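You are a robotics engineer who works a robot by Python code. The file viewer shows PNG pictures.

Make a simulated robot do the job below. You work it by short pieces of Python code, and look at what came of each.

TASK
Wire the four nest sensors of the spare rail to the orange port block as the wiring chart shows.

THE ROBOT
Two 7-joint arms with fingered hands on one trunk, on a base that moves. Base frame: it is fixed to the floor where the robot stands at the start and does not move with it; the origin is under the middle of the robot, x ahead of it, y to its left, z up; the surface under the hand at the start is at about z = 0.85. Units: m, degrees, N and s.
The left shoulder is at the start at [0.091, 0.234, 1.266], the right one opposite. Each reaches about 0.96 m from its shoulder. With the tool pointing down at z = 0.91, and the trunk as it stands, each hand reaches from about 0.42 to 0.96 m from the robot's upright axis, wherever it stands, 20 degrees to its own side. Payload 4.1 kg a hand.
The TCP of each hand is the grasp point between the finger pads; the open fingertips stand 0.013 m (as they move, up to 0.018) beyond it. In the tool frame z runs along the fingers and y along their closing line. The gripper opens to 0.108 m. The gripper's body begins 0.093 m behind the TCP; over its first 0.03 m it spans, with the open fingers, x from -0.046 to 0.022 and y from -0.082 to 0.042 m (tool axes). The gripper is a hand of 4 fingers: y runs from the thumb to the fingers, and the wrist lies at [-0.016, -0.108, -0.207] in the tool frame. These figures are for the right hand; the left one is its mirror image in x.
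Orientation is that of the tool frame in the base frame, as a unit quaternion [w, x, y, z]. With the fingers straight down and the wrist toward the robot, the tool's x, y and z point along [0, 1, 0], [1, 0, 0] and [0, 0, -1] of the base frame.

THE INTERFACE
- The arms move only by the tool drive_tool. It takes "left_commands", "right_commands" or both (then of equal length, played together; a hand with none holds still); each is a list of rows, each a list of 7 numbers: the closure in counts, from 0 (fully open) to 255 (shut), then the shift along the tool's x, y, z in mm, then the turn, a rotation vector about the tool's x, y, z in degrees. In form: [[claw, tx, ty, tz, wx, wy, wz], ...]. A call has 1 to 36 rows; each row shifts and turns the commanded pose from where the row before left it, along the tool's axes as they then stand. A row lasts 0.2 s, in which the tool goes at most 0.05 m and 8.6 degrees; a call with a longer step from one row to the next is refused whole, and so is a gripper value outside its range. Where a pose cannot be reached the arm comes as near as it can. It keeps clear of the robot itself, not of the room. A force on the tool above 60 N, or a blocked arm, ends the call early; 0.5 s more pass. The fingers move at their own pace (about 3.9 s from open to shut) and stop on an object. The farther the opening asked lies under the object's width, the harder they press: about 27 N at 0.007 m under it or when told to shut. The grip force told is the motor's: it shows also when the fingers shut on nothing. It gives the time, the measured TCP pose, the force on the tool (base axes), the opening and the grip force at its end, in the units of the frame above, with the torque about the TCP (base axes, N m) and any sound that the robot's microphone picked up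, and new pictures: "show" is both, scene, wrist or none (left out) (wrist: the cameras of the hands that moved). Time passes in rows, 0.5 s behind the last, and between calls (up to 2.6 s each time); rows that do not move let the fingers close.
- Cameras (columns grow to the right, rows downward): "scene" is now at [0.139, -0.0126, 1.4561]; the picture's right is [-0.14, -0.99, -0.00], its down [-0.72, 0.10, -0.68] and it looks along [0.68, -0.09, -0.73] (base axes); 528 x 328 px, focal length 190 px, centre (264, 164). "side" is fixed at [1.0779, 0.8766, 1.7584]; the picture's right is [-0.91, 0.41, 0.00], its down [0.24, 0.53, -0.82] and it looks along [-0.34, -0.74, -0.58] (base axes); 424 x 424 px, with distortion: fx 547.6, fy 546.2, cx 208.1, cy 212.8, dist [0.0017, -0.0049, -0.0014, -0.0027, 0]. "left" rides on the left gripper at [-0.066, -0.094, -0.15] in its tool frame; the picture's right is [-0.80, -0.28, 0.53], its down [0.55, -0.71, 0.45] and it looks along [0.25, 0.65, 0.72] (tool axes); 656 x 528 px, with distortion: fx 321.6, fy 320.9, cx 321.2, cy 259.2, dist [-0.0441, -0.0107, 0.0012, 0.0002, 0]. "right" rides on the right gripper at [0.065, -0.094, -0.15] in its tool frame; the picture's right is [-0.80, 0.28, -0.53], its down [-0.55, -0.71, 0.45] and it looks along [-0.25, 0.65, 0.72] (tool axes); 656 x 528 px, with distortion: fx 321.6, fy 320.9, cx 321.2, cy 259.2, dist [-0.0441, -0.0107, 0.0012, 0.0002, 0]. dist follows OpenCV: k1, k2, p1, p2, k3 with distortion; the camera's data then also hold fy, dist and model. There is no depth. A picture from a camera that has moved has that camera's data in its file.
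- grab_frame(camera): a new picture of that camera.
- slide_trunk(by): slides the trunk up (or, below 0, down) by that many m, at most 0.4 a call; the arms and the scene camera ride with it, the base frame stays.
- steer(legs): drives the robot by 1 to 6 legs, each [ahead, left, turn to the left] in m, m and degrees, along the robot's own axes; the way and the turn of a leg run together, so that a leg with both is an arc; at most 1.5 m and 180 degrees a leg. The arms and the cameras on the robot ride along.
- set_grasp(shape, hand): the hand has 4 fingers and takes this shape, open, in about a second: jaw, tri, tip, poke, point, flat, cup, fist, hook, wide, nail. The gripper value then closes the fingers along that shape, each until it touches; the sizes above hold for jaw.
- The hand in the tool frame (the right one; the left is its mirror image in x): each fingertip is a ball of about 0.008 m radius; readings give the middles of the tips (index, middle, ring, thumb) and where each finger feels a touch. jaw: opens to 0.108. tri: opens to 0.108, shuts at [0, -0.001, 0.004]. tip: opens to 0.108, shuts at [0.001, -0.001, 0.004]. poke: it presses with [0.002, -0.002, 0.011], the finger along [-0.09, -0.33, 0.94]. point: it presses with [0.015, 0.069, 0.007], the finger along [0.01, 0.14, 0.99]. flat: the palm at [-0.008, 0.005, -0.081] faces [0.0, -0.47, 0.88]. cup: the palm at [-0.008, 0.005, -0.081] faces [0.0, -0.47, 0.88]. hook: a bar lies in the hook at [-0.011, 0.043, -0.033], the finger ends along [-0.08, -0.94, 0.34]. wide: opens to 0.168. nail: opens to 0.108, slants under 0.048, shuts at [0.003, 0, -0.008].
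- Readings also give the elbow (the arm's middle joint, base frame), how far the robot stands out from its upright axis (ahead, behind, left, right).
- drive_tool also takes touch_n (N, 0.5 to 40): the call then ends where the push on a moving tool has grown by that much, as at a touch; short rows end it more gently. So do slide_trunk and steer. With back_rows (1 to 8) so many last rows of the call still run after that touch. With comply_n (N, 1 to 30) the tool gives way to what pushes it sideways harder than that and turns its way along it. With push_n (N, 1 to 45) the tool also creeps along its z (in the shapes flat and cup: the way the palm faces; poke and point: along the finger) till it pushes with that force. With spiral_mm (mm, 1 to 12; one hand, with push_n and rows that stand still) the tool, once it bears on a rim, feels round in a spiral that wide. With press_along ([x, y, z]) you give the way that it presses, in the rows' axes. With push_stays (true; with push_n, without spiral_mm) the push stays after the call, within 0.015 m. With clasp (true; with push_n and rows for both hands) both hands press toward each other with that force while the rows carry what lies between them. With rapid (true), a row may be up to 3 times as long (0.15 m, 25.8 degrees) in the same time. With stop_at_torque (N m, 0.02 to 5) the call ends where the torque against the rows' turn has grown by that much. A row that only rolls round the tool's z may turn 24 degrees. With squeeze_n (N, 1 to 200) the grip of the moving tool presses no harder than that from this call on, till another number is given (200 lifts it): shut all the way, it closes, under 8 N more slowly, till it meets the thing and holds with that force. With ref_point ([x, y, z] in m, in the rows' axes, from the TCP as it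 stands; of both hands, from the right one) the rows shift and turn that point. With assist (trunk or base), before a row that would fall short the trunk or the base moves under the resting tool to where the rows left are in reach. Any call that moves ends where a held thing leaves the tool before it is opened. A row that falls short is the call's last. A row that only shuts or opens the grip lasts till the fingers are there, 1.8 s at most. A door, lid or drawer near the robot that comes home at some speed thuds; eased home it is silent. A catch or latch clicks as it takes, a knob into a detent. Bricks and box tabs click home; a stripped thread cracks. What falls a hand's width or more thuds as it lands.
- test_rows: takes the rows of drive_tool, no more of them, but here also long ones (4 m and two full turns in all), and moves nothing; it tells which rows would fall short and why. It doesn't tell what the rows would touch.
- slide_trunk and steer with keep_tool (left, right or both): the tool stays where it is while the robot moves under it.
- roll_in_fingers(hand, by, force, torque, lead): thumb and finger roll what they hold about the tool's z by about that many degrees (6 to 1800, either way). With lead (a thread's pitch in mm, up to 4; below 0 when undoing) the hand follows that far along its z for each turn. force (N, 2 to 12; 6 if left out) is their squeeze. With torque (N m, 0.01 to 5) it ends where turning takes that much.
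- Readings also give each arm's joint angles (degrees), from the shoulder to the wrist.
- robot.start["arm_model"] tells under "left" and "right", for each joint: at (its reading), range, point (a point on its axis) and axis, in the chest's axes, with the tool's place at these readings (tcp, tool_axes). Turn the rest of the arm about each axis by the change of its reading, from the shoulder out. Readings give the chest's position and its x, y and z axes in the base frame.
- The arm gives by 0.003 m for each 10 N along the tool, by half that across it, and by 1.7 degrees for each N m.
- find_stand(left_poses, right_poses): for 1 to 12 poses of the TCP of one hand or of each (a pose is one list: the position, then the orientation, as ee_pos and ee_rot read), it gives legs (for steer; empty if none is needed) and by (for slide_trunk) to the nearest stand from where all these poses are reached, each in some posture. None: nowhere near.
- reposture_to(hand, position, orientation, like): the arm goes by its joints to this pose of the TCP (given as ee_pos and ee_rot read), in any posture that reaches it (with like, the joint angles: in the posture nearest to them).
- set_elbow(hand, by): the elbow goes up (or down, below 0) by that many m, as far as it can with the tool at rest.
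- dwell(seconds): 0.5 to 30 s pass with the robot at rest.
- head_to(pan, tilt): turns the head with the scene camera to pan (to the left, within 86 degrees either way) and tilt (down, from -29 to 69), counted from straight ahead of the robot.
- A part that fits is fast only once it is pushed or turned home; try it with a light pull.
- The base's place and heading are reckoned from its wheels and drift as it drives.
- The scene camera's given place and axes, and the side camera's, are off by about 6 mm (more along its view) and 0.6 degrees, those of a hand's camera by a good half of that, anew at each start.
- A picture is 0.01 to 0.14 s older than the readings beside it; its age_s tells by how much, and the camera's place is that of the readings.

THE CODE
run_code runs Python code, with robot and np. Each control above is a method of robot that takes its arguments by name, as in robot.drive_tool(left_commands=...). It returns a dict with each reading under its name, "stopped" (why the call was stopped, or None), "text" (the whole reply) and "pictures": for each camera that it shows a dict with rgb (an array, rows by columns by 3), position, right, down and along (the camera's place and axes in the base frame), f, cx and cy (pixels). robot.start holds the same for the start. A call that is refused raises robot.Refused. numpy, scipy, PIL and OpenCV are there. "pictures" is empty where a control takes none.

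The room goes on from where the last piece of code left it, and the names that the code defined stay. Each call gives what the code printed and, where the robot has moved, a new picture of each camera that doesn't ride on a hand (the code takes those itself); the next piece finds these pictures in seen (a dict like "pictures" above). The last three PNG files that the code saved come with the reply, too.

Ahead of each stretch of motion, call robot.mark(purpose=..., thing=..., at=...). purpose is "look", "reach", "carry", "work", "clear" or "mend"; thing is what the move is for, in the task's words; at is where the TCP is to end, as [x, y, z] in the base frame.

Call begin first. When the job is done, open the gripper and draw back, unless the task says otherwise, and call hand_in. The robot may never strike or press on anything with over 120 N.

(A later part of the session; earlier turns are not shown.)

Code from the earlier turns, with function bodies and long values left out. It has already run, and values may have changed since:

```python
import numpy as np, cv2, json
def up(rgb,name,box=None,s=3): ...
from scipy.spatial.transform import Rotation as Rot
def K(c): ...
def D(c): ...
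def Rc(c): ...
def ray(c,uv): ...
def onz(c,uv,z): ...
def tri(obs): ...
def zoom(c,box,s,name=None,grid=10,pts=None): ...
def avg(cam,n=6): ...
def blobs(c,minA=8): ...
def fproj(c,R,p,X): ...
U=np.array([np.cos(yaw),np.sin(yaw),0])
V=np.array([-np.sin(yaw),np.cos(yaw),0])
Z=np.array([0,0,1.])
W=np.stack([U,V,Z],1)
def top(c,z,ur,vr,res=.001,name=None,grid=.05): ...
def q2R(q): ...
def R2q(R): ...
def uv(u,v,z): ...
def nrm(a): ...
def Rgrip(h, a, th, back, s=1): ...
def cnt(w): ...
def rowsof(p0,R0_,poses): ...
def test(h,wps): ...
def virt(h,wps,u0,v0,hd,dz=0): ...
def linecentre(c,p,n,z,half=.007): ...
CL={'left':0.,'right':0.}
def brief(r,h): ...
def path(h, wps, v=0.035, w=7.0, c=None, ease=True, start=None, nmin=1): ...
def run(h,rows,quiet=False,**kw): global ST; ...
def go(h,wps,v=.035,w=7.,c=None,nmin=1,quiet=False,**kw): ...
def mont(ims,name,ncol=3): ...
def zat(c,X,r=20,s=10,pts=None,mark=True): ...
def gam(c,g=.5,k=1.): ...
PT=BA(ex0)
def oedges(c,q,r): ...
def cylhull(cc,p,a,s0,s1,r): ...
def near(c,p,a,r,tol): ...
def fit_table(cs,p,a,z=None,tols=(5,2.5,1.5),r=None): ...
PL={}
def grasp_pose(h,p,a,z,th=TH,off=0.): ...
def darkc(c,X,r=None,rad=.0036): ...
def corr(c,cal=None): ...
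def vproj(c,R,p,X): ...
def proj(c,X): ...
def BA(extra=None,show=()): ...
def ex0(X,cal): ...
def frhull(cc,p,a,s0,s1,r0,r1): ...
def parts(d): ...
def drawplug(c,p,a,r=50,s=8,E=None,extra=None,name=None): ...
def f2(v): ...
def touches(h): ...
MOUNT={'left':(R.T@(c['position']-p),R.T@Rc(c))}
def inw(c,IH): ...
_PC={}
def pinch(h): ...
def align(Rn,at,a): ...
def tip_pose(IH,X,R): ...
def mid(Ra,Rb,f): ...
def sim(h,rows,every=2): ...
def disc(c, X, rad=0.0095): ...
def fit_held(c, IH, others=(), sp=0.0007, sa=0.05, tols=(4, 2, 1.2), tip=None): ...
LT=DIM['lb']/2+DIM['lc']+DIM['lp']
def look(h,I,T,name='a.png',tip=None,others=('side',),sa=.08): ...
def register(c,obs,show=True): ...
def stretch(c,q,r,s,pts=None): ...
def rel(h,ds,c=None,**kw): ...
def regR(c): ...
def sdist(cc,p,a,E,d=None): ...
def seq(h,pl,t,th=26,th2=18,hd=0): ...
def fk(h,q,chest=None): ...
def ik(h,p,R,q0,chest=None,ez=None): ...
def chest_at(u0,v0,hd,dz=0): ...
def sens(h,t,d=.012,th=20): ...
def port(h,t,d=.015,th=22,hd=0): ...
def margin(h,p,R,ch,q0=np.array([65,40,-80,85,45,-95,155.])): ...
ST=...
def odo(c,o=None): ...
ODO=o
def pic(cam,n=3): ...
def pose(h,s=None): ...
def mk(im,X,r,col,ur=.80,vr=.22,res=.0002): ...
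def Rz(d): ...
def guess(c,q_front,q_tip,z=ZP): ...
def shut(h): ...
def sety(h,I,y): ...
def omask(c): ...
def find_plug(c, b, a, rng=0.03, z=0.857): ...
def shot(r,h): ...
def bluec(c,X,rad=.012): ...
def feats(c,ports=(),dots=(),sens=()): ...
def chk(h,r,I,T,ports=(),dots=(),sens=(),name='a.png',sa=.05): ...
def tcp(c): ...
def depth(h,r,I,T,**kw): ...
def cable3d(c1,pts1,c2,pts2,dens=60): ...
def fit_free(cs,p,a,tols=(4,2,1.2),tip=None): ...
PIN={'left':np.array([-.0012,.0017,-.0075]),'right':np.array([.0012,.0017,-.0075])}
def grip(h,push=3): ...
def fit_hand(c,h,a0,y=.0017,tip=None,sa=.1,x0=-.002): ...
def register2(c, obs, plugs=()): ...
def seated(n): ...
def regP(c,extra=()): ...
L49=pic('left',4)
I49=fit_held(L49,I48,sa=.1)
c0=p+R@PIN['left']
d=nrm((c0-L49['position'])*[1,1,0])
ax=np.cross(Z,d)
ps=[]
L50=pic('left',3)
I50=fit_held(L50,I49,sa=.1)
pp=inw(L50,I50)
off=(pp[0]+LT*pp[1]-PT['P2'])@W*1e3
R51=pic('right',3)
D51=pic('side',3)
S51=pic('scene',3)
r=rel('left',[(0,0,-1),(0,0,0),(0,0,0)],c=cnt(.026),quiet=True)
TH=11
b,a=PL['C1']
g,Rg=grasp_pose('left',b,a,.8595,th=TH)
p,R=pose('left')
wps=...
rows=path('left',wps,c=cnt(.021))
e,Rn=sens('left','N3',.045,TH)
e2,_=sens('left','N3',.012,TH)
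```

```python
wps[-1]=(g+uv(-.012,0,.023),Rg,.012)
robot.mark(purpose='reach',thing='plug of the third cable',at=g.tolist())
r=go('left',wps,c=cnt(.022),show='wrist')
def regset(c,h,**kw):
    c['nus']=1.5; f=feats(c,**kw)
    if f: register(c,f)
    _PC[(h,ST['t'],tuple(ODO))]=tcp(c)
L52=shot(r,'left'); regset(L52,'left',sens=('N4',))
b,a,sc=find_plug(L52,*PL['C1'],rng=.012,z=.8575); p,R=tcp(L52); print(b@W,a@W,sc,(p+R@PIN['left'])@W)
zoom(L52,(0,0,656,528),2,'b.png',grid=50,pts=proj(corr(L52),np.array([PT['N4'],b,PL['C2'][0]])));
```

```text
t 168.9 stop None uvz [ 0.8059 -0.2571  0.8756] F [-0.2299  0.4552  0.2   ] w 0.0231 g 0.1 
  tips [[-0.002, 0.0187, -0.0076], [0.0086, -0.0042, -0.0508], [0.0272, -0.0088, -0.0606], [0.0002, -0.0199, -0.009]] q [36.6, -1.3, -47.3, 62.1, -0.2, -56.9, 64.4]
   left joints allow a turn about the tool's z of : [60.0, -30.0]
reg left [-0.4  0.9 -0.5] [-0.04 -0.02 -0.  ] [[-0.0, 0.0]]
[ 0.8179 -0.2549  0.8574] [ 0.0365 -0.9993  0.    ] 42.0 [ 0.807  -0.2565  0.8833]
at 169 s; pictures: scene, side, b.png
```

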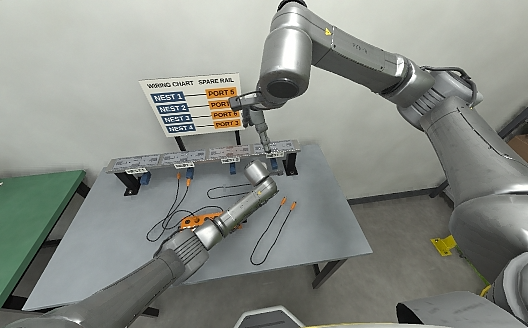

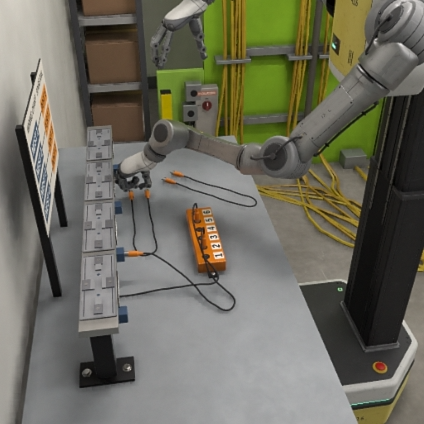

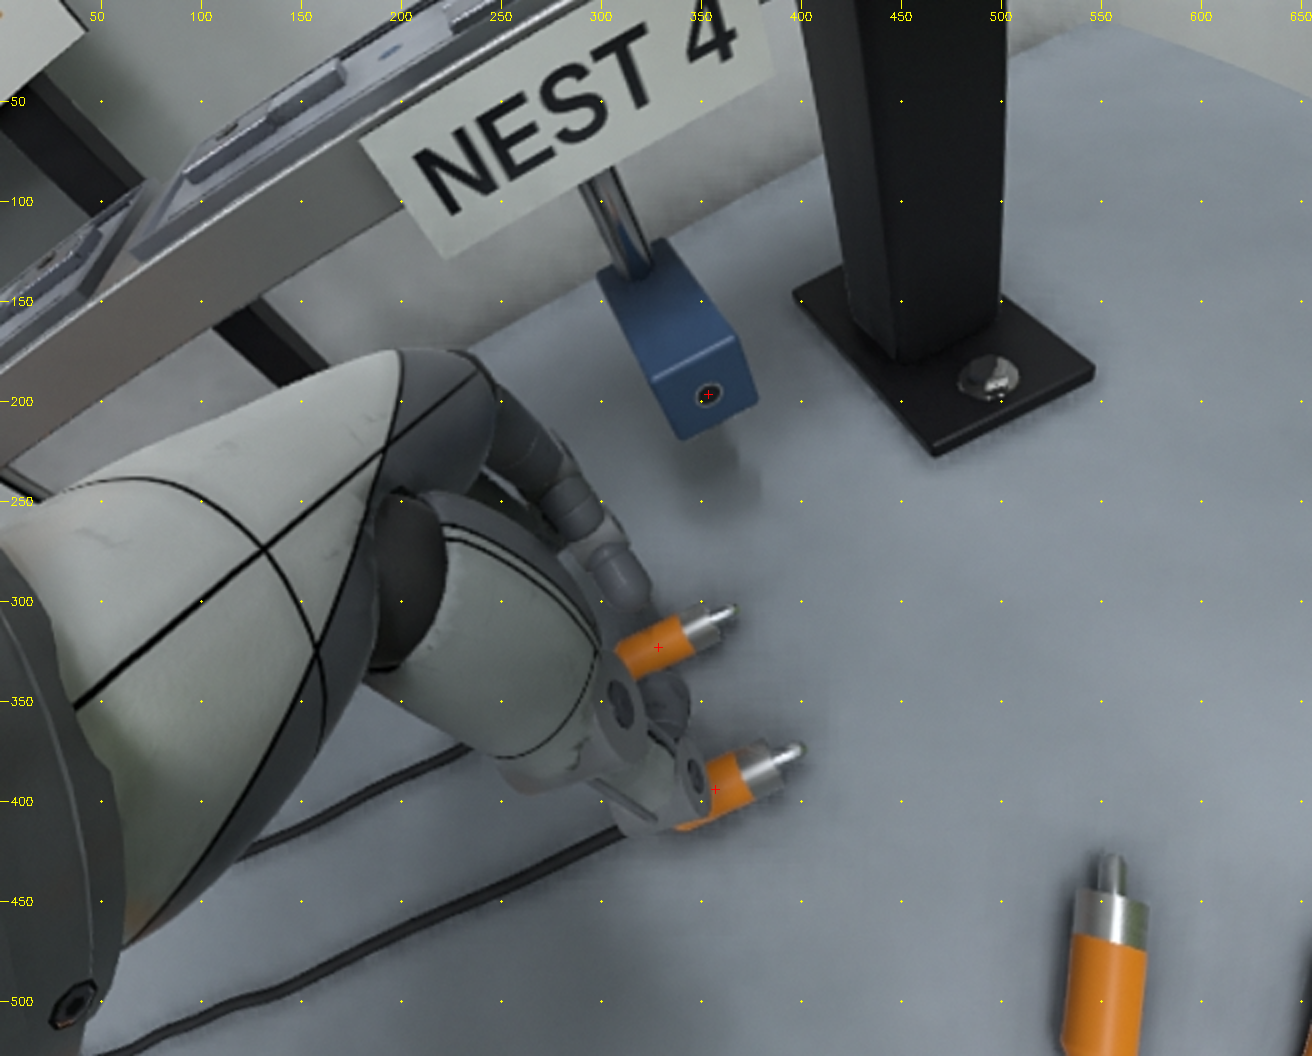

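```python
a=nrm(a+PL['C1'][1]); g,Rg=grasp_pose('left',b+.0015*U,a,.8605,th=TH,off=-.001)
r=go('left',[(g+.013*Z,Rg,.007),(g+.003*Z,Rg,.005),(g,Rg,.002)],touch_n=3,show='wrist')
L53=shot(r,'left'); regset(L53,'left',sens=('N4',)); b,a,sc=find_plug(L53,b,a,rng=.008,z=.8575); p,R=tcp(L53); d=R.T@(b-p)-PIN['left']; print(d,sc,(p+R@PIN['left'])@W)
drawplug(gam(L53,.8),b,a,100,5,name='b.png')
if np.abs(d[:2]).max()<.0045 and d[2]<.007:
    dn=(R.T@-Z).tolist(); r=run('left',[[CL['left'],0,0,0,0,0,0]]*3,push_n=3,press_along=dn)
    L54=grip('left',3.5)
```

```text
t 170.7 stop None uvz [ 0.8182 -0.2566  0.8546] F [0.4552 0.2299 1.7   ] w 0.0231 g 0.2 
  tips [[-0.002, 0.0187, -0.0076], [0.0086, -0.0042, -0.0508], [0.0272, -0.0088, -0.0606], [0.0002, -0.0199, -0.009]] q [39.4, -0.6, -52.0, 55.2, 1.8, -51.3, 69.2]
   left_touch : [None, None, None, [0.0044, -0.046, -0.0092]]
   left joints allow a turn about the tool's z of : [50.0, -30.0]
reg left [0.4 1.1 0.3] [-0.   -0.05 -0.01] [[-0.0, 0.0]]
[-0.0011 -0.002   0.0042] 41.98496371507645 [ 0.82   -0.2532  0.8614]
t 171.8 stop None uvz [ 0.8184 -0.2566  0.8543] F [ 0.9741 -0.1452  3.8   ] w 0.0212 g 0.0 
  tips [[-0.002, 0.0187, -0.0076], [0.0086, -0.0042, -0.0508], [0.0272, -0.0088, -0.0606], [0.0003, -0.0189, -0.0076]] q [39.5, -0.7, -51.9, 55.0, 2.0, -51.3, 69.0]
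   left_mean force : [0.28, -0.4, 2.47]
   left_touch : [None, None, None, [0.0036, -0.0448, -0.0097]]
   right_mean force : [-0.13, 0.17, -0.21]
   left joints allow a turn about the tool's z of : [50.0, -30.0]
t 174.0 stop None uvz [ 0.8185 -0.2549  0.8513] F [0.6805 0.9149 3.7   ] w 0.0084 g 5.2 
  tips [[-0.0037, 0.0125, -0.0076], [0.009, -0.0029, -0.0609], [0.027, -0.0061, -0.069], [-0.0021, -0.0115, -0.0088]] q [39.3, -0.7, -52.0, 54.8, 1.5, -50.8, 69.3]
   left_mean force : [1.04, -0.11, 3.41]
   left_touch : [[-0.0013, 0.0078, -0.0062], None, None, [-0.0013, -0.0053, -0.0071]]
   right_mean force : [-0.22, 0.0, 0.25]
   left joints allow a turn about the tool's z of : [50.0, -30.0]
t 175.0 stop None uvz [ 0.8186 -0.2549  0.8509] F [ 0.0534 -0.1927  2.8   ] w 0.0094 g 12.2 
  tips [[-0.003, 0.0117, -0.0084], [0.0082, -0.0035, -0.0632], [0.0264, -0.0044, -0.0707], [-0.0023, -0.0112, -0.009]] q [39.4, -0.7, -52.0, 54.7, 1.6, -50.7, 69.3]
   left_mean force : [0.18, -0.23, 2.98]
   left_touch : [[-0.0027, 0.0074, -0.007], None, None, [-0.0011, -0.0047, -0.0073]]
   right_mean force : [-0.08, -0.1, -0.12]
   left joints allow a turn about the tool's z of : [50.0, -30.0]
at 175 s; pictures: scene, side, b.png, a.png
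```

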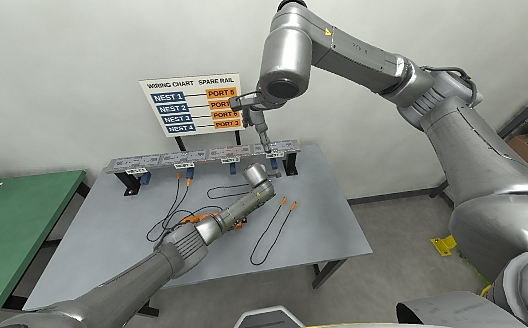

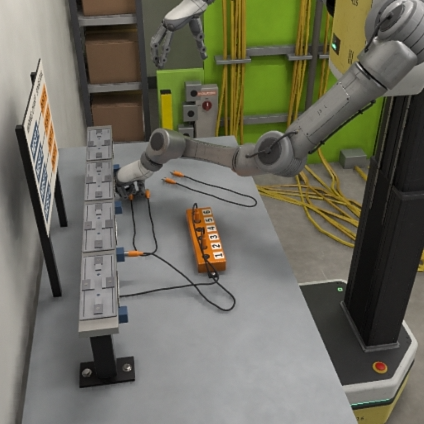

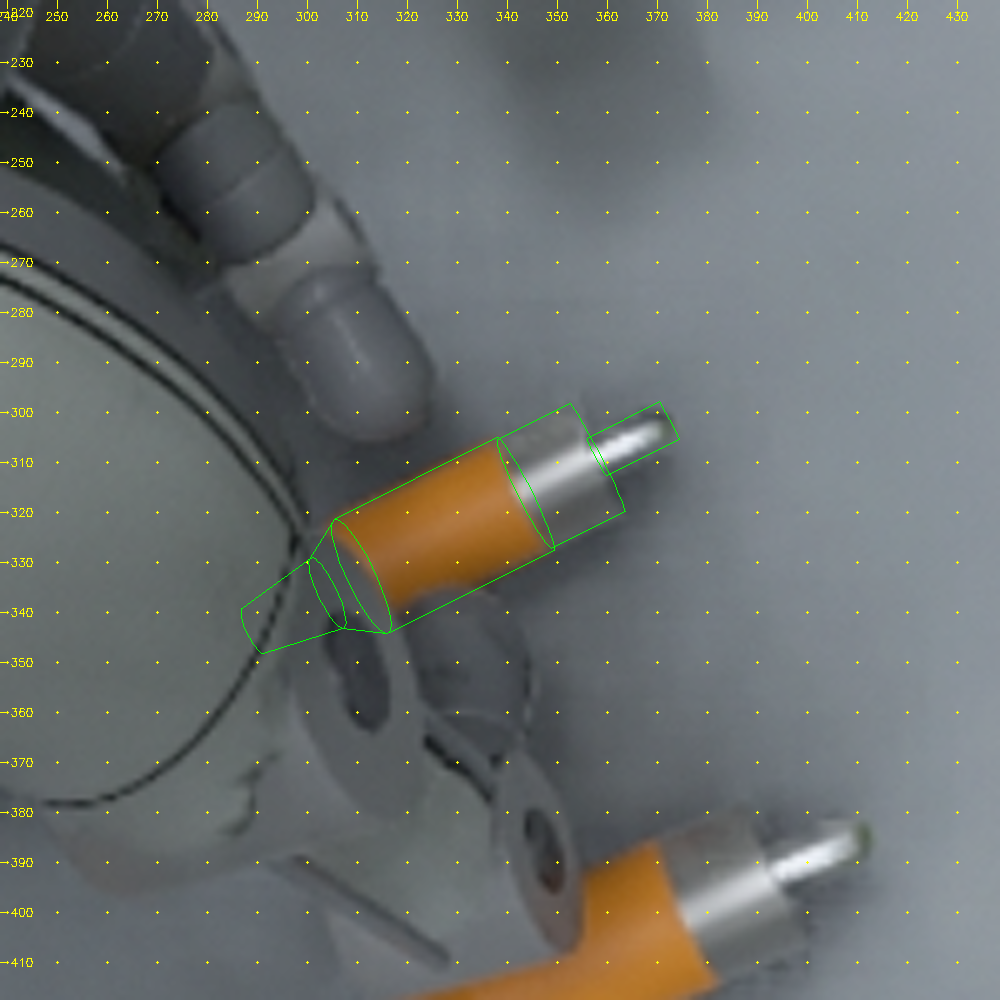

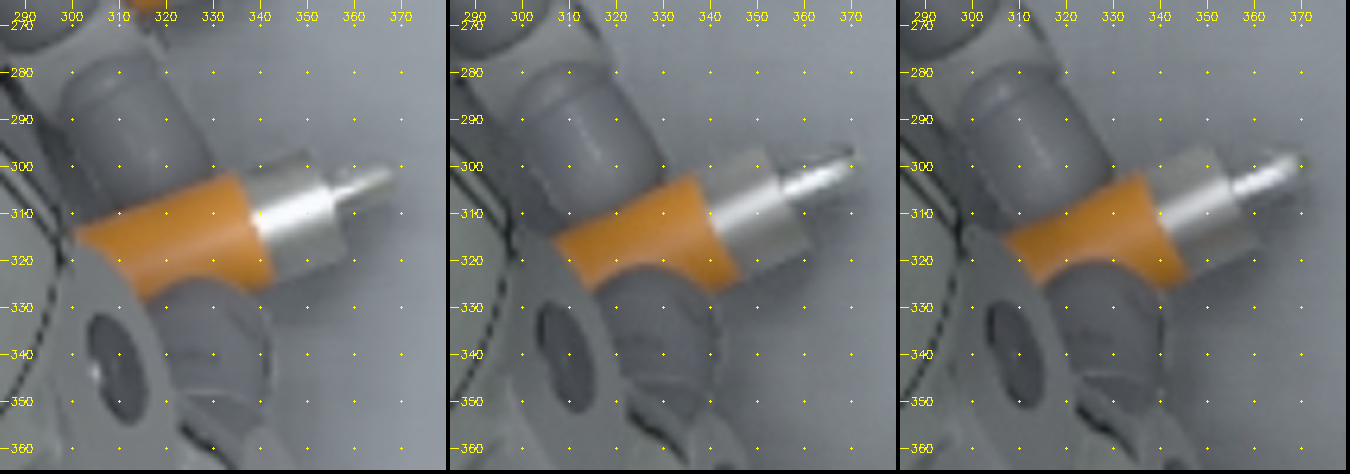

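```python
import inspect
print(pose('left'), pose('left')[0]@W, pinch('left')@W, CL, TH, b@W, a@W)
```

```text
(array([ 0.7185, -0.4635,  0.8507]), array([[ 0.2491,  0.9672, -0.0495],
       [ 0.9487, -0.2539, -0.1883],
       [-0.1947, -0.    , -0.9809]])) [ 0.8162 -0.2549  0.8507] [[ 0.8279 -0.256   0.8595]
 [ 0.805  -0.2555  0.86  ]] {'left': 255, 'right': 0.0} 11 [ 0.8181 -0.2551  0.8574] [ 0.0335 -0.9994  0.    ]
at 175 s; pictures: none, as the robot has not moved
```

```python
h='left'
P0,R0=tcp(L54)
IC=(R0.T@(b-P0),R0.T@a); print(IC)
print(ST['text'][:1200])
Ic2=fit_held(L54,IC); print(Ic2)
p,R=pose(h)
pN,RN=sens(h,'N3',.03,11)
RN=align(RN,IC[1],U)
wps=[(p+uv(-.004,0,.012),R,.012),(p+uv(-.03,.01,.022),mid(R,RN,.08),.02),(uv(.77,-.18,.90),mid(R,RN,.6))]
rows=path(h,wps,v=.03,w=6); sim(h,rows,1)
print(tip_pose(IC,PT['N3']-.015*U,RN)[0]@W)
mont([drawplug(gam(L54,.7),*inw(L54,Ic2),50,7),zoom(gam(L54,.7),(0,0,656,528),1.3)],'a.png',2)
```

```text
(array([-0.0015,  0.0019, -0.0065]), array([-0.9807,  0.02  ,  0.1947]))
t: 175.0
left_ee_pos: [0.7226, -0.4681, 0.8514]
left_ee_rot: [0.06, 0.788, 0.608, -0.076]
left_force: [0.0, -0.2, 2.8]
left_mean force: [0.18, -0.23, 2.98]
left_wrist_torque: [-0.03, 0.01, -0.01]
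left_width: 0.0094
left_grip_force: 12.2
left_shape: nail
left_fingertips: [[-0.003, 0.0117, -0.0084], [0.0082, -0.0035, -0.0632], [0.0264, -0.0044, -0.0707], [-0.0023, -0.0112, -0.009]]
left_touch: [[-0.0027, 0.0074, -0.007], -, -, [-0.0011, -0.0047, -0.0073]]
left_joint angles: [39.4, -0.7, -52.0, 54.7, 1.6, -50.7, 69.3]
left_elbow: [0.4311, -0.1121, 1.1125]
right_ee_pos: [0.5773, -0.3807, 1.2779]
right_ee_rot: [-0.002, 0.709, 0.705, 0.001]
right_force: [-0.1, 0.1, -0.6]
right_mean force: [-0.08, -0.1, -0.12]
right_wrist_torque: [0.0, 0.04, -0.03]
right_width: 0.108
right_grip_force: 0.1
right_shape: jaw
right_fingertips: [[0.0093, 0.0615, 0.0045], [-0.0104, 0.0628, 0.0049], [-0.0285, 0.0623, 0.0], [-0.0071, -0.061, 0.0022]]
right_joint angles: [75.6, 44.4, -46.3, 117.0, -118.9, 96.6, -117.0]
right_elbow: [0.3858, -0.7039, 1.4007]
left joints allow a turn about the tool's z of: [50.0, -30.0]
trunk travel left (down, up): [-0.907, 0.033]
robot x, y, heading: [0.0711, -0.2007, -15.5]
stand
(array([-0.003 ,  0.0013, -0.0055]), array([-0.9794,  0.0141,  0.2014]))
0 tcp [ 0.814 -0.255  0.856] cam [ 0.723 -0.291  1.017] wrist [ 0.706 -0.2    1.056]
1 tcp [ 0.805 -0.252  0.865] cam [ 0.715 -0.292  1.025] wrist [ 0.695 -0.201  1.065]
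2 tcp [ 0.792 -0.246  0.871] cam [ 0.705 -0.292  1.032] wrist [ 0.678 -0.204  1.071]
3 tcp [ 0.785 -0.239  0.875] cam [ 0.702 -0.292  1.036] wrist [ 0.667 -0.207  1.075]
4 tcp [ 0.783 -0.231  0.879] cam [ 0.706 -0.292  1.039] wrist [ 0.663 -0.21   1.078]
5 tcp [ 0.781 -0.223  0.882] cam [ 0.71  -0.292  1.043] wrist [ 0.659 -0.214  1.082]
6 tcp [ 0.779 -0.215  0.885] cam [ 0.715 -0.29   1.046] wrist [ 0.657 -0.218  1.085]
7 tcp [ 0.777 -0.207  0.888] cam [ 0.721 -0.288  1.049] wrist [ 0.656 -0.222  1.088]
8 tcp [ 0.775 -0.2    0.892] cam [ 0.727 -0.285  1.053] wrist [ 0.656 -0.226  1.092]
9 tcp [ 0.773 -0.192  0.895] cam [ 0.733 -0.282  1.056] wrist [ 0.657 -0.229  1.095]
10 tcp [ 0.771 -0.184  0.898] cam [ 0.74  -0.277  1.059] wrist [ 0.659 -0.232  1.098]
11 tcp [ 0.77 -0.18  0.9 ] cam [ 0.744 -0.275  1.061] wrist [ 0.661 -0.234  1.1  ]
every row is in reach
[ 0.7999 -0.106   0.9135]
at 175 s; pictures: scene, side, a.png
```

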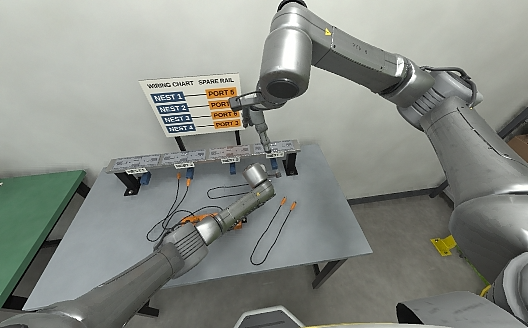

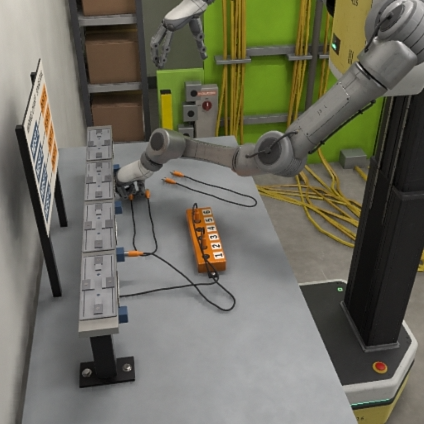

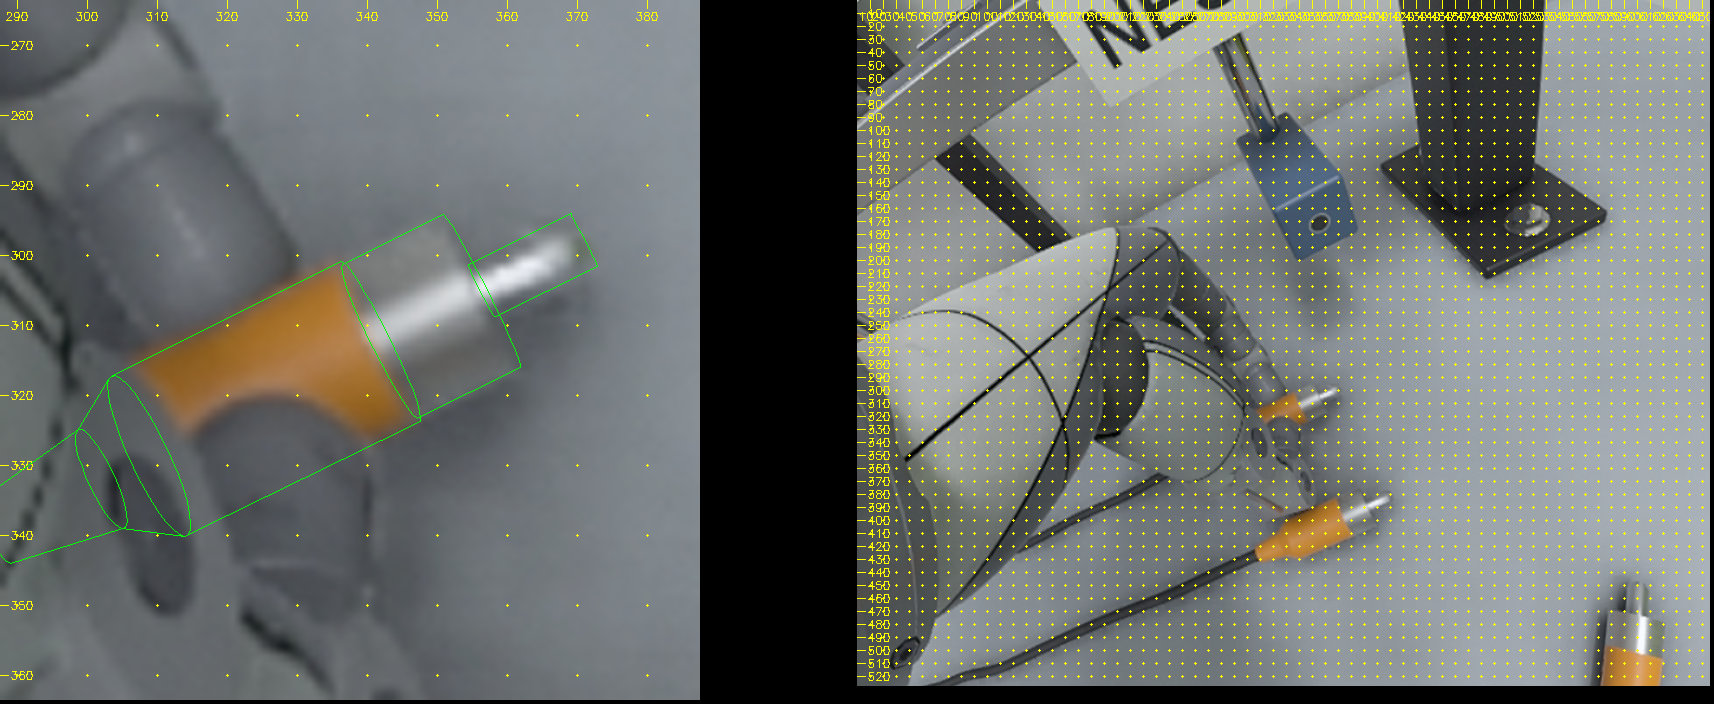

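```python
IC=sety(h,Ic2,.0017)
pN,RN=sens(h,'N3',.03,11); RN=align(RN,IC[1],U)
robot.mark(purpose='carry',thing='plug of the third lead, to the NEST 3 sensor',at=tip_pose(IC,PT['N3']-.012*U,RN)[0].tolist())
r=run(h,rows,squeeze_n=15,show='wrist')
L55=shot(r,h)
I2=fit_held(L55,IC); print(I2)
mont([drawplug(gam(L55,.7),*inw(L55,I2),50,7),zoom(gam(L55,.7),(0,0,656,528),1.3,grid=1000)],'a.png',2)
```

```text
t 177.9 stop None uvz [ 0.7716 -0.1796  0.8983] F [-0.2461  0.1393 -0.6   ] w 0.0075 g 15.1 
  tips [[-0.003, 0.0117, -0.0084], [0.0082, -0.0035, -0.0632], [0.0264, -0.0044, -0.0707], [-0.0023, -0.0112, -0.009]] q [35.7, -1.3, -52.3, 67.6, -10.9, -93.3, 114.4]
   left_touch : [[-0.0014, 0.0063, -0.0061], None, None, [-0.0005, -0.0048, -0.0059]]
   left joints allow a turn about the tool's z of : [200.0, -40.0]
(array([-0.0028,  0.0014, -0.0046]), array([-0.9775, -0.    ,  0.2109]))
at 178 s; pictures: scene, side, a.png
```

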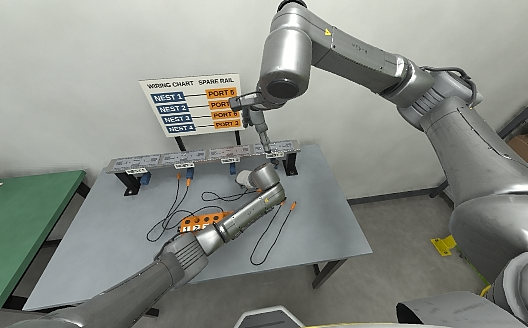

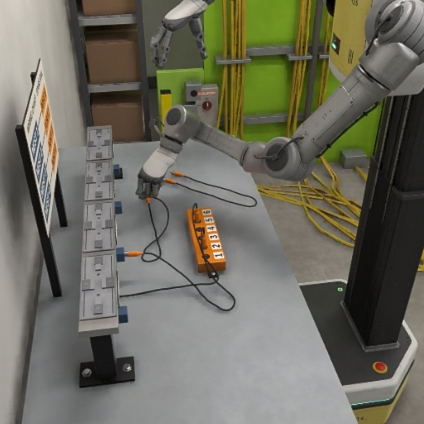

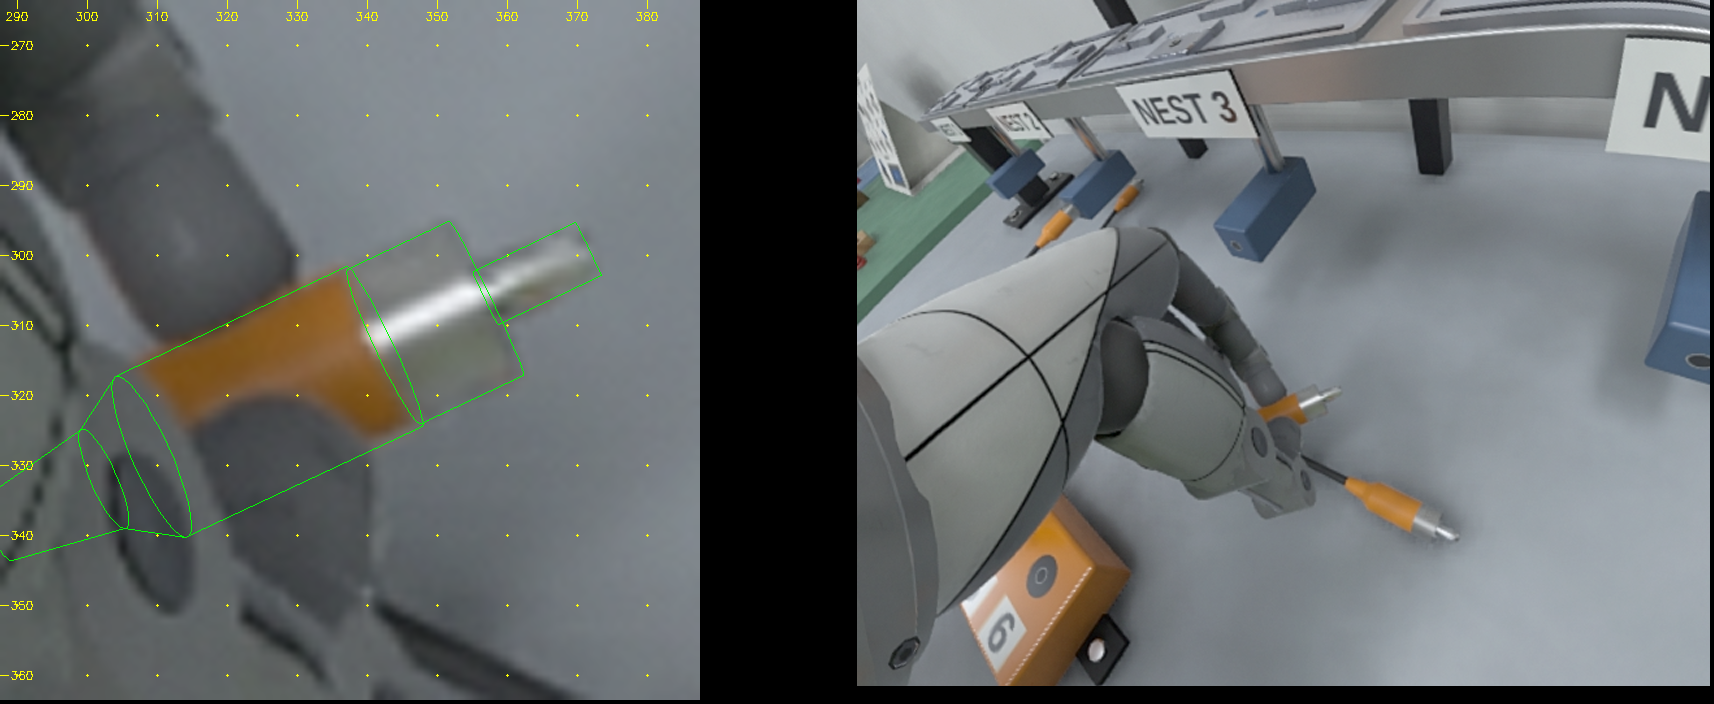

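```python
for k,v in PT.items(): print(k,np.round(v@W,4), np.round(proj(corr(L55),v)[0],1))
```

```text
A1 [0.7405 0.3178 0.8576] [ 90.2 221.5]
A2 [0.7026 0.2921 0.8579] [ 77.  243.8]
B1 [0.6149 0.2893 0.8578] [ 34.7 290.8]
B2 [0.5763 0.3213 0.858 ] [ 12.7 303.7]
C1 [ 0.8177 -0.2523  0.858 ] [488.1 338.5]
C2 [ 0.7697 -0.2528  0.8579] [454.1 414.8]
E1 [ 0.6947 -0.3176  0.8578] [509.  642.1]
E2 [ 0.6651 -0.3551  0.8577] [345.9 314. ]
N1 [0.8437 0.2942 0.9201] [109.3 147.9]
N2 [0.8436 0.095  0.9202] [167.6 160.7]
N3 [ 0.8436 -0.1041  0.9202] [290.3 188.9]
N4 [ 0.8435 -0.3032  0.9202] [647.6 278.1]
boltRL [0.8542 0.3853 0.86  ] [124.3 165.9]
boltBL [0.6344 0.1258 0.8562] [ 73.7 328.5]
boltBR [ 0.6352 -0.1381  0.8522] [191.7 500.6]
d1a [0.8946 0.3243 1.0114] [78.4 74. ]
d1b [0.8942 0.2645 1.0114] [89.6 70.3]
d2a [0.8941 0.1246 1.0114] [127.3  58.4]
d2b [0.8943 0.0648 1.0114] [151.   51.1]
d3a [ 0.8945 -0.0749  1.0114] [241.4  25.7]
d3b [ 0.8947 -0.1348  1.0114] [309.4   8.5]
P1 [0.6465 0.0894 0.8821] [ 68.5 324. ]
P2 [0.6466 0.0514 0.8821] [ 78.5 340.6]
P3 [0.6466 0.0134 0.8821] [ 90.4 360. ]
P4 [ 0.6467 -0.0246  0.882 ] [104.7 383. ]
P5 [ 0.6467 -0.0625  0.882 ] [122.1 410.2]
P6 [ 0.6468 -0.1005  0.882 ] [143.5 443.1]
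at 178 s; pictures: none, as the robot has not moved
```

```python
regset(L55,h,ports=('P6',),dots=('d3a','d3b'),sens=('N3','N4'))
IC=sety(h,I2,.0017)
pN,RN=sens(h,'N3',.03,11); RN=align(RN,IC[1],U)
p,R=pose(h)
Rm=mid(R,RN,.8)
wps=[tip_pose(IC,PT['N3']-.03*U-.012*V,Rm),tip_pose(IC,PT['N3']-.011*U,RN)+(.012,)]
rows=path(h,wps,v=.025,w=6); sim(h,rows,1)
```

```text
reg left [-0.8 -0.9 -1.3] [ 0.41 -0.14 -0.21] [[0.3, 0.3], [1.7, -16.1], [-0.4, -1.1], [-0.1, 0.7], [-0.2, 0.0]]
0 tcp [ 0.773 -0.174  0.9  ] cam [ 0.75  -0.272  1.059] wrist [ 0.665 -0.236  1.099]
1 tcp [ 0.775 -0.161  0.903] cam [ 0.762 -0.261  1.063] wrist [ 0.674 -0.233  1.102]
2 tcp [ 0.777 -0.148  0.907] cam [ 0.774 -0.248  1.067] wrist [ 0.683 -0.229  1.105]
3 tcp [ 0.78  -0.136  0.91 ] cam [ 0.785 -0.235  1.07 ] wrist [ 0.693 -0.224  1.109]
4 tcp [ 0.782 -0.123  0.913] cam [ 0.797 -0.22   1.074] wrist [ 0.704 -0.219  1.112]
5 tcp [ 0.788 -0.113  0.915] cam [ 0.811 -0.209  1.076] wrist [ 0.718 -0.215  1.114]
6 tcp [ 0.797 -0.108  0.916] cam [ 0.827 -0.201  1.077] wrist [ 0.734 -0.214  1.114]
7 tcp [ 0.802 -0.106  0.916] cam [ 0.835 -0.198  1.077] wrist [ 0.743 -0.214  1.115]
every row is in reach
at 178 s; pictures: scene, side
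```

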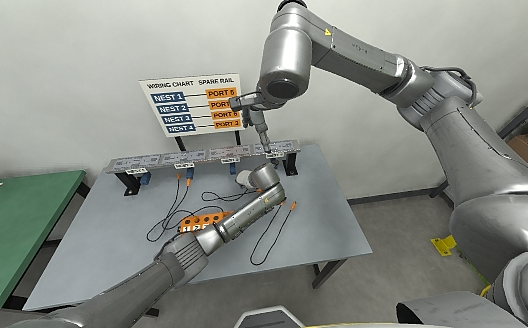

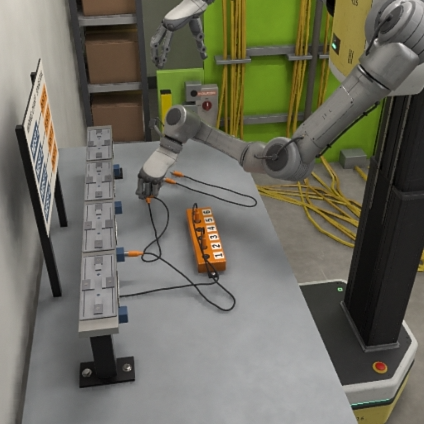

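```python
regset(L55,h,ports=('P6',),dots=('d3b',),sens=('N3','N4'))
rows=path(h,wps,v=.025,w=6)
r=run(h,rows,show='wrist')
L56=shot(r,h)
for k in ['d1a','d1b','d2a','d2b','d3a','d3b','P6','P4','P3','P1','N3','N4']: print(k,np.round(proj(corr(L56),PT[k])[0],1))
zoom(gam(L56,.7),(0,0,656,528),2,name='b.png',grid=1000,pts=[proj(corr(L56),PT[k])[0] for k in ['d1a','d1b','d2a','d2b','d3a','d3b','P6','N3']])
```

```text
reg left [-1.  -0.4 -1. ] [ 0.31 -0.01 -0.24] [[0.2, 0.1], [0.1, -1.8], [-0.1, 0.3], [-0.1, 0.1]]
t 180.1 stop None uvz [ 0.8023 -0.1061  0.9164] F [-0.2728  0.2357  0.    ] w 0.0075 g 15.0 
  tips [[-0.003, 0.0117, -0.0084], [0.0082, -0.0035, -0.0632], [0.0264, -0.0044, -0.0707], [-0.0023, -0.0112, -0.009]] q [45.9, -0.9, -49.8, 55.1, 3.4, -106.6, 142.2]
   left_touch : [[-0.0024, 0.0065, -0.0055], None, None, [0.0005, -0.0048, -0.0051]]
   left joints allow a turn about the tool's z of : [240.0, -40.0]
d1a [263.5 -27.5]
d1b [271.7 -23.1]
d2a [302.   -7.5]
d2b [323.5   3.6]
d3a [428.1  61.1]
d3b [541.2 128.3]
P6 [149.6 427.7]
P4 [153.4 338.3]
P3 [155.2 303.8]
P1 [158.6 249.1]
N3 [389.2 288.4]
N4 [ -917.5 -1794.1]
at 180 s; pictures: scene, side, b.png
```

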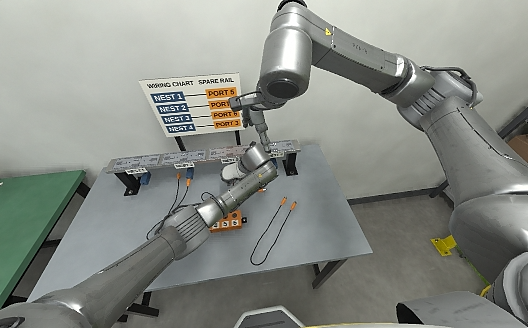

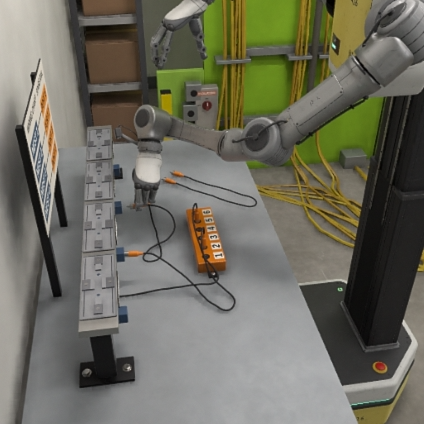

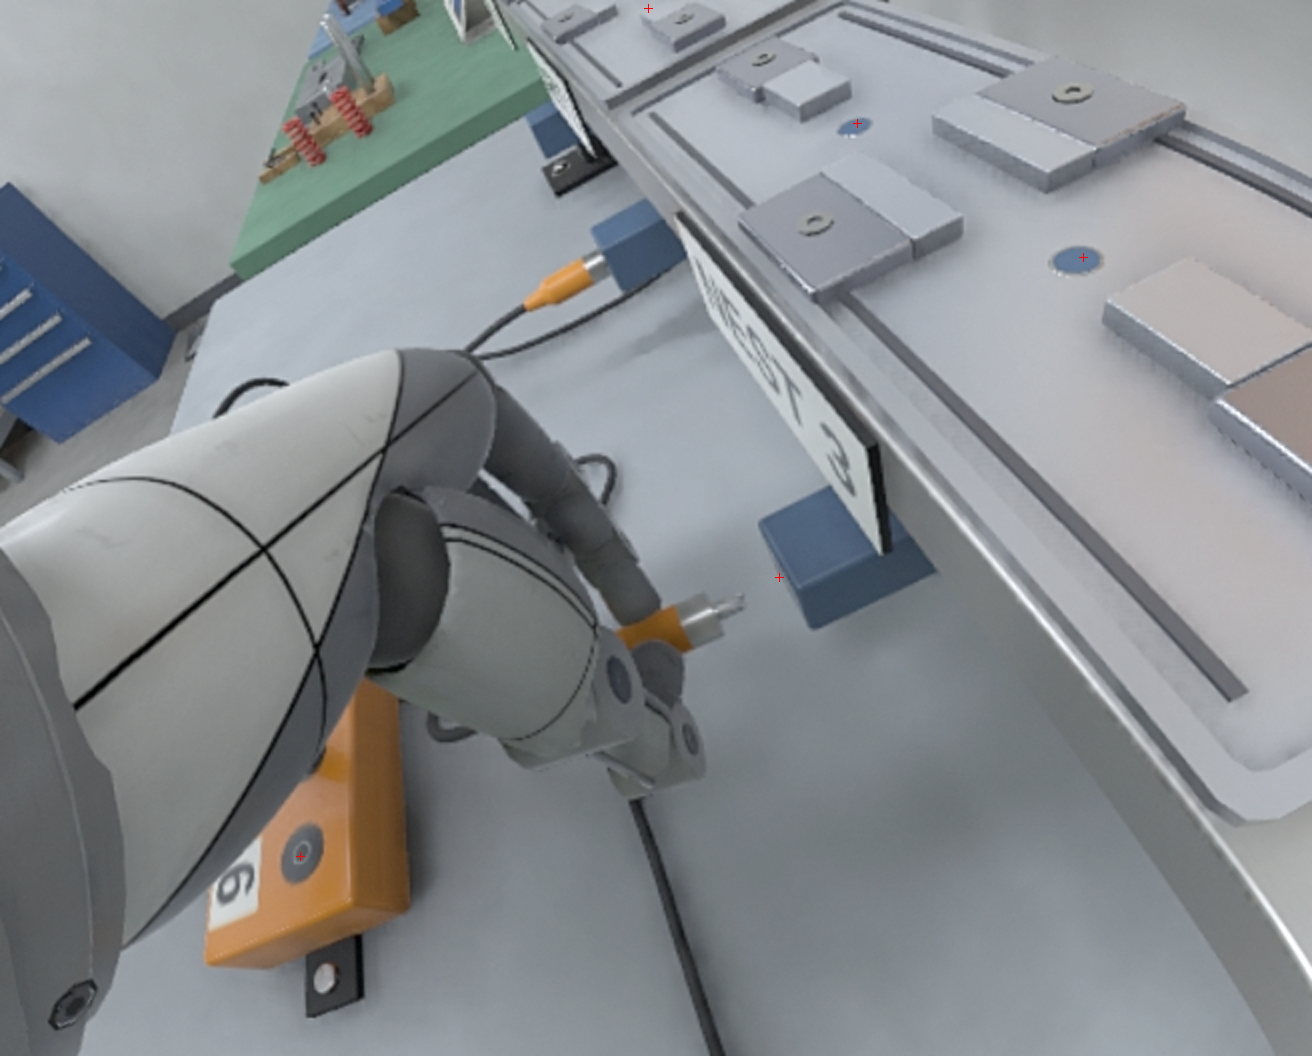

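```python
L56,I3,off=chk(h,r,IC,'N3',ports=('P6',),dots=('d3a','d3b'))
def boxpts(n,d=0.0):
    return [PT[n]+uv(d,sv*.012,sz*.012) for sv in(-1,1) for sz in (-1,1)]+[PT[n]]
q=[proj(corr(L56),x)[0] for x in boxpts('N3')]
S=pic('side')
pp=inw(L56,I3)
mont([drawplug(gam(L56,.7),*pp,50,7,extra=[PT['N3']]),zoom(gam(L56,.6),(350,240,430,320),8.7,grid=1000,pts=q),zoom(gam(L55,.6),(265,160,325,220),11.6,grid=1000,pts=[proj(corr(L55),x)[0] for x in boxpts('N3')])],'a.png',3)
```

```text
reg left [ 0.1 -1.1  1. ] [-0.03 -0.01 -0.03] [[-0.0, 0.1], [0.2, -0.2], [-0.1, 0.1]]
(array([-0.0026,  0.0018, -0.0042]), array([-0.9751, -0.0163,  0.221 ])) tip [-11.3  -2.2  -0.2] axis [ 0.9997 -0.0195 -0.0162]
at 180 s; pictures: none, as the robot has not moved
```

View a.png

```text
The path a.png is not an absolute path, it should start with `/`. Maybe you meant /a.png?
```

```python
import os; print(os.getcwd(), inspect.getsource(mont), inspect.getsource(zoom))
mont([drawplug(gam(L56,.7),*pp,50,7,extra=[PT['N3']]),zoom(gam(L56,.6),(350,240,430,320),8.7,grid=1000,pts=q),zoom(gam(L55,.6),(265,160,325,220),11.6,grid=1000,pts=[proj(corr(L55),x)[0] for x in boxpts('N3')])],'c.png',3)
```

```text
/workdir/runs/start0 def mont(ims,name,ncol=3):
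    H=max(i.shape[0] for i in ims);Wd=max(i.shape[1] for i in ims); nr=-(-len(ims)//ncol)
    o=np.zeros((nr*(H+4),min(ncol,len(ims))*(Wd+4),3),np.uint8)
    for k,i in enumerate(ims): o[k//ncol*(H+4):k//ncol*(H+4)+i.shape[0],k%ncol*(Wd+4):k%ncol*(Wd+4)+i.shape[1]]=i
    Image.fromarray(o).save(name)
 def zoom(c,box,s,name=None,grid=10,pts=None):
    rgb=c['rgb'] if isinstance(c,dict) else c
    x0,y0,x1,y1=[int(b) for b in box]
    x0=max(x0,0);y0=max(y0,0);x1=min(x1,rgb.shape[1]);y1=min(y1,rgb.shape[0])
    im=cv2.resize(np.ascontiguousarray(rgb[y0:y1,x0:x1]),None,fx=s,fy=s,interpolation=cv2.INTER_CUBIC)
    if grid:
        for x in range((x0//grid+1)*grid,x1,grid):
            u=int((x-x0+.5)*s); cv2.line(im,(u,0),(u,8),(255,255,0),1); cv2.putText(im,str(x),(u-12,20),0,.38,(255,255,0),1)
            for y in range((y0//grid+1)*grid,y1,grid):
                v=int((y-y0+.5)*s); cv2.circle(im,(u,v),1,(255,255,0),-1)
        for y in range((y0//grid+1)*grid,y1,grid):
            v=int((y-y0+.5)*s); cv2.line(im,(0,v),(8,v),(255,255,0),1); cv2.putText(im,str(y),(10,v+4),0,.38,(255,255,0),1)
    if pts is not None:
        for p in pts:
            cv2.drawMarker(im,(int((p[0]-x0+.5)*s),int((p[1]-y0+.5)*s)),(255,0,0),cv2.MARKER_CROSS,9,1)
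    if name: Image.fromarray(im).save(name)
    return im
at 180 s; pictures: none, as the robot has not moved
```

View /workdir/runs/start0/c.png

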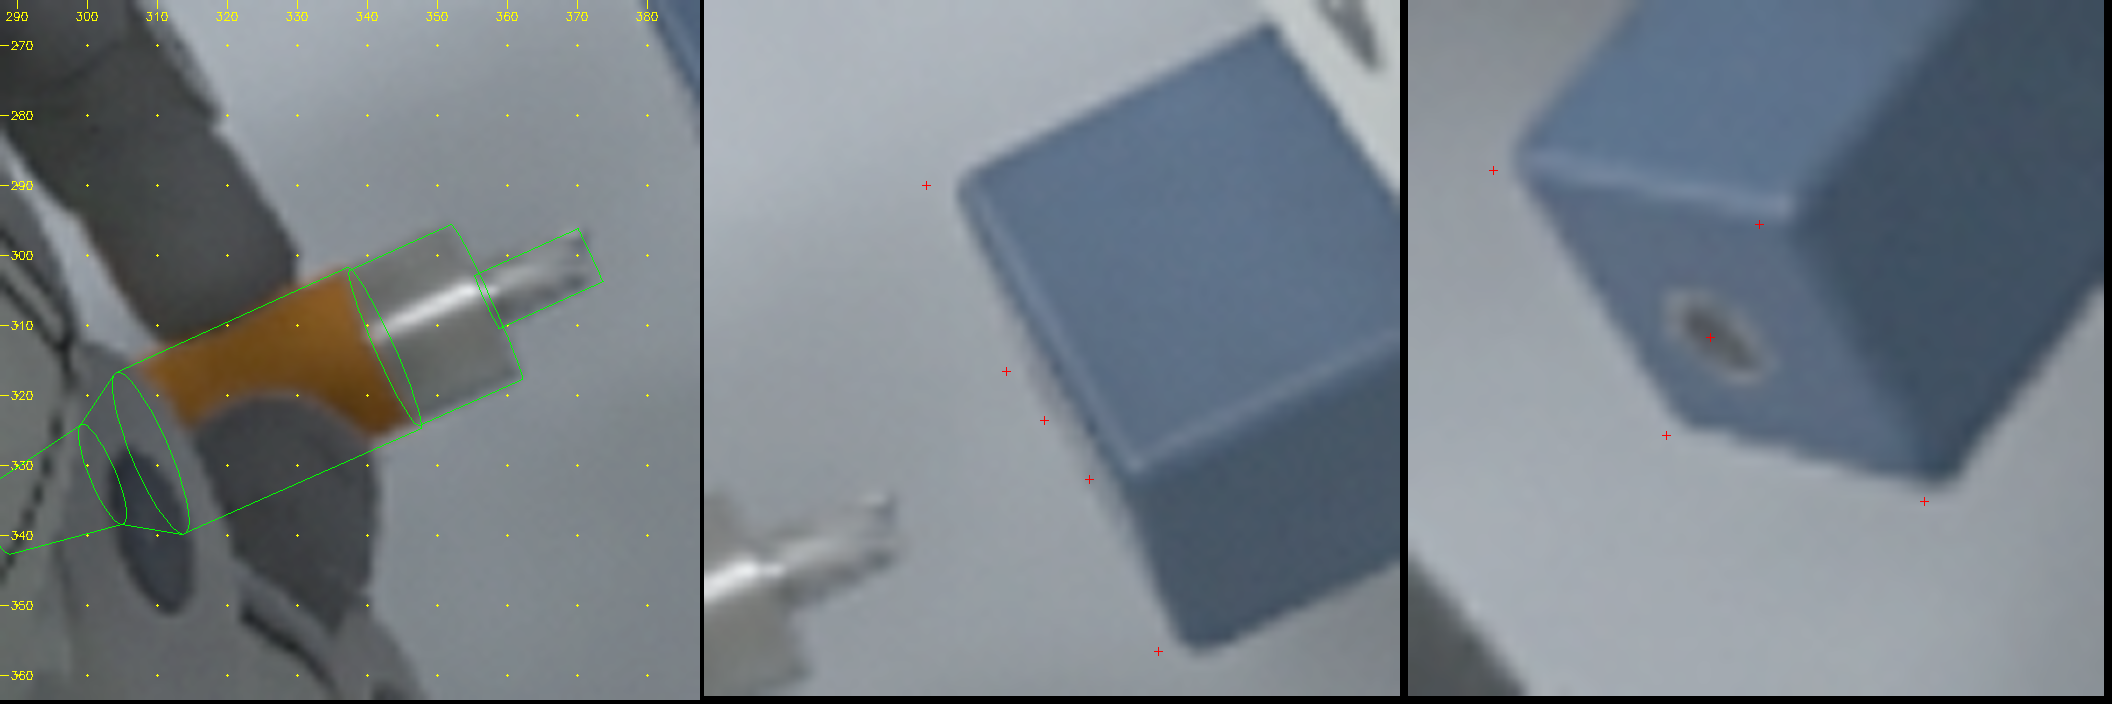

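```python
IC=sety(h,I3,.0016)
_PC[(h,ST['t'],tuple(ODO))]=tcp(L56)
p,R=pose(h); RN=align(R,IC[1],U)
def feed(h,I,T,ax,Rt,d0=.004,d1=-.005,step=.0012,first=(.008,)):
    p,R=pose(h)
    ds=list(first)+list(np.arange(d0,d1-1e-9,-step))
    return rowsof(p,R,[tip_pose(I,PT[T]-d*ax,Rt)+(CL[h],) for d in ds])
rows=feed(h,IC,'N3',U,RN)
print(np.round(rows,2))
robot.mark(purpose='work',thing='plug into the NEST 3 sensor',at=tip_pose(IC,PT['N3']+.009*U,RN)[0].tolist())
r=run(h,rows,touch_n=4,squeeze_n=18,show='wrist')
L57=depth(h,r,IC,'N3',ports=('P6',),dots=('d3a','d3b'))
mont([drawplug(gam(L57,.7),*inw(L57,IC),50,7,extra=[PT['N3']]),zoom(gam(L57,.7),(300,250,400,350),7,grid=1000)],'a.png',2)
```

```text
[[255.    -3.12   1.78   1.27  -0.23  -0.93  -1.09]
 [255.    -3.9   -0.07   0.88   0.     0.     0.  ]
 [255.    -1.17  -0.02   0.27   0.     0.     0.  ]
 [255.    -1.17  -0.02   0.27   0.     0.     0.  ]
 [255.    -1.17  -0.02   0.27   0.     0.     0.  ]
 [255.    -1.17  -0.02   0.27   0.     0.     0.  ]
 [255.    -1.17  -0.02   0.27   0.     0.     0.  ]
 [255.    -1.17  -0.02   0.27   0.     0.     0.  ]
 [255.    -1.17  -0.02   0.27   0.     0.     0.  ]]
t 182.5 stop stopped in row 9 (left hand): the force on the tool changed by as much as was asked; the commanded pose now lies on the row's line, as far along as the tool got uvz [ 0.8166 -0.103   0.9148] F [-0.4493  0.4981 -0.3   ] w 0.0075 g 18.4 
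  tips [[-0.0041, 0.0112, -0.0069], [0.0082, -0.0035, -0.0632], [0.0264, -0.0044, -0.0707], [-0.0023, -0.0112, -0.009]] q [48.6, -0.6, -52.0, 51.4, 6.9, -104.3, 144.9]
   left_touch : [[-0.003, 0.0076, -0.0064], None, None, [0.0002, -0.0046, -0.0054]]
   left joints allow a turn about the tool's z of : [230.0, -30.0]
   stopped in row 9 (left hand) : the force on the tool changed by as much as was asked; the commanded pose now lies on the row's line, as far along as the tool got
reg left [-0.4 -0.8  0. ] [-0.09  0.02 -0.14] [[0.0, 0.1], [0.0, -0.1], [-0.1, 0.0]]
tip (no slip) [ 3.2  0.9 -0.3]
at 182 s; pictures: scene, side, a.png
```

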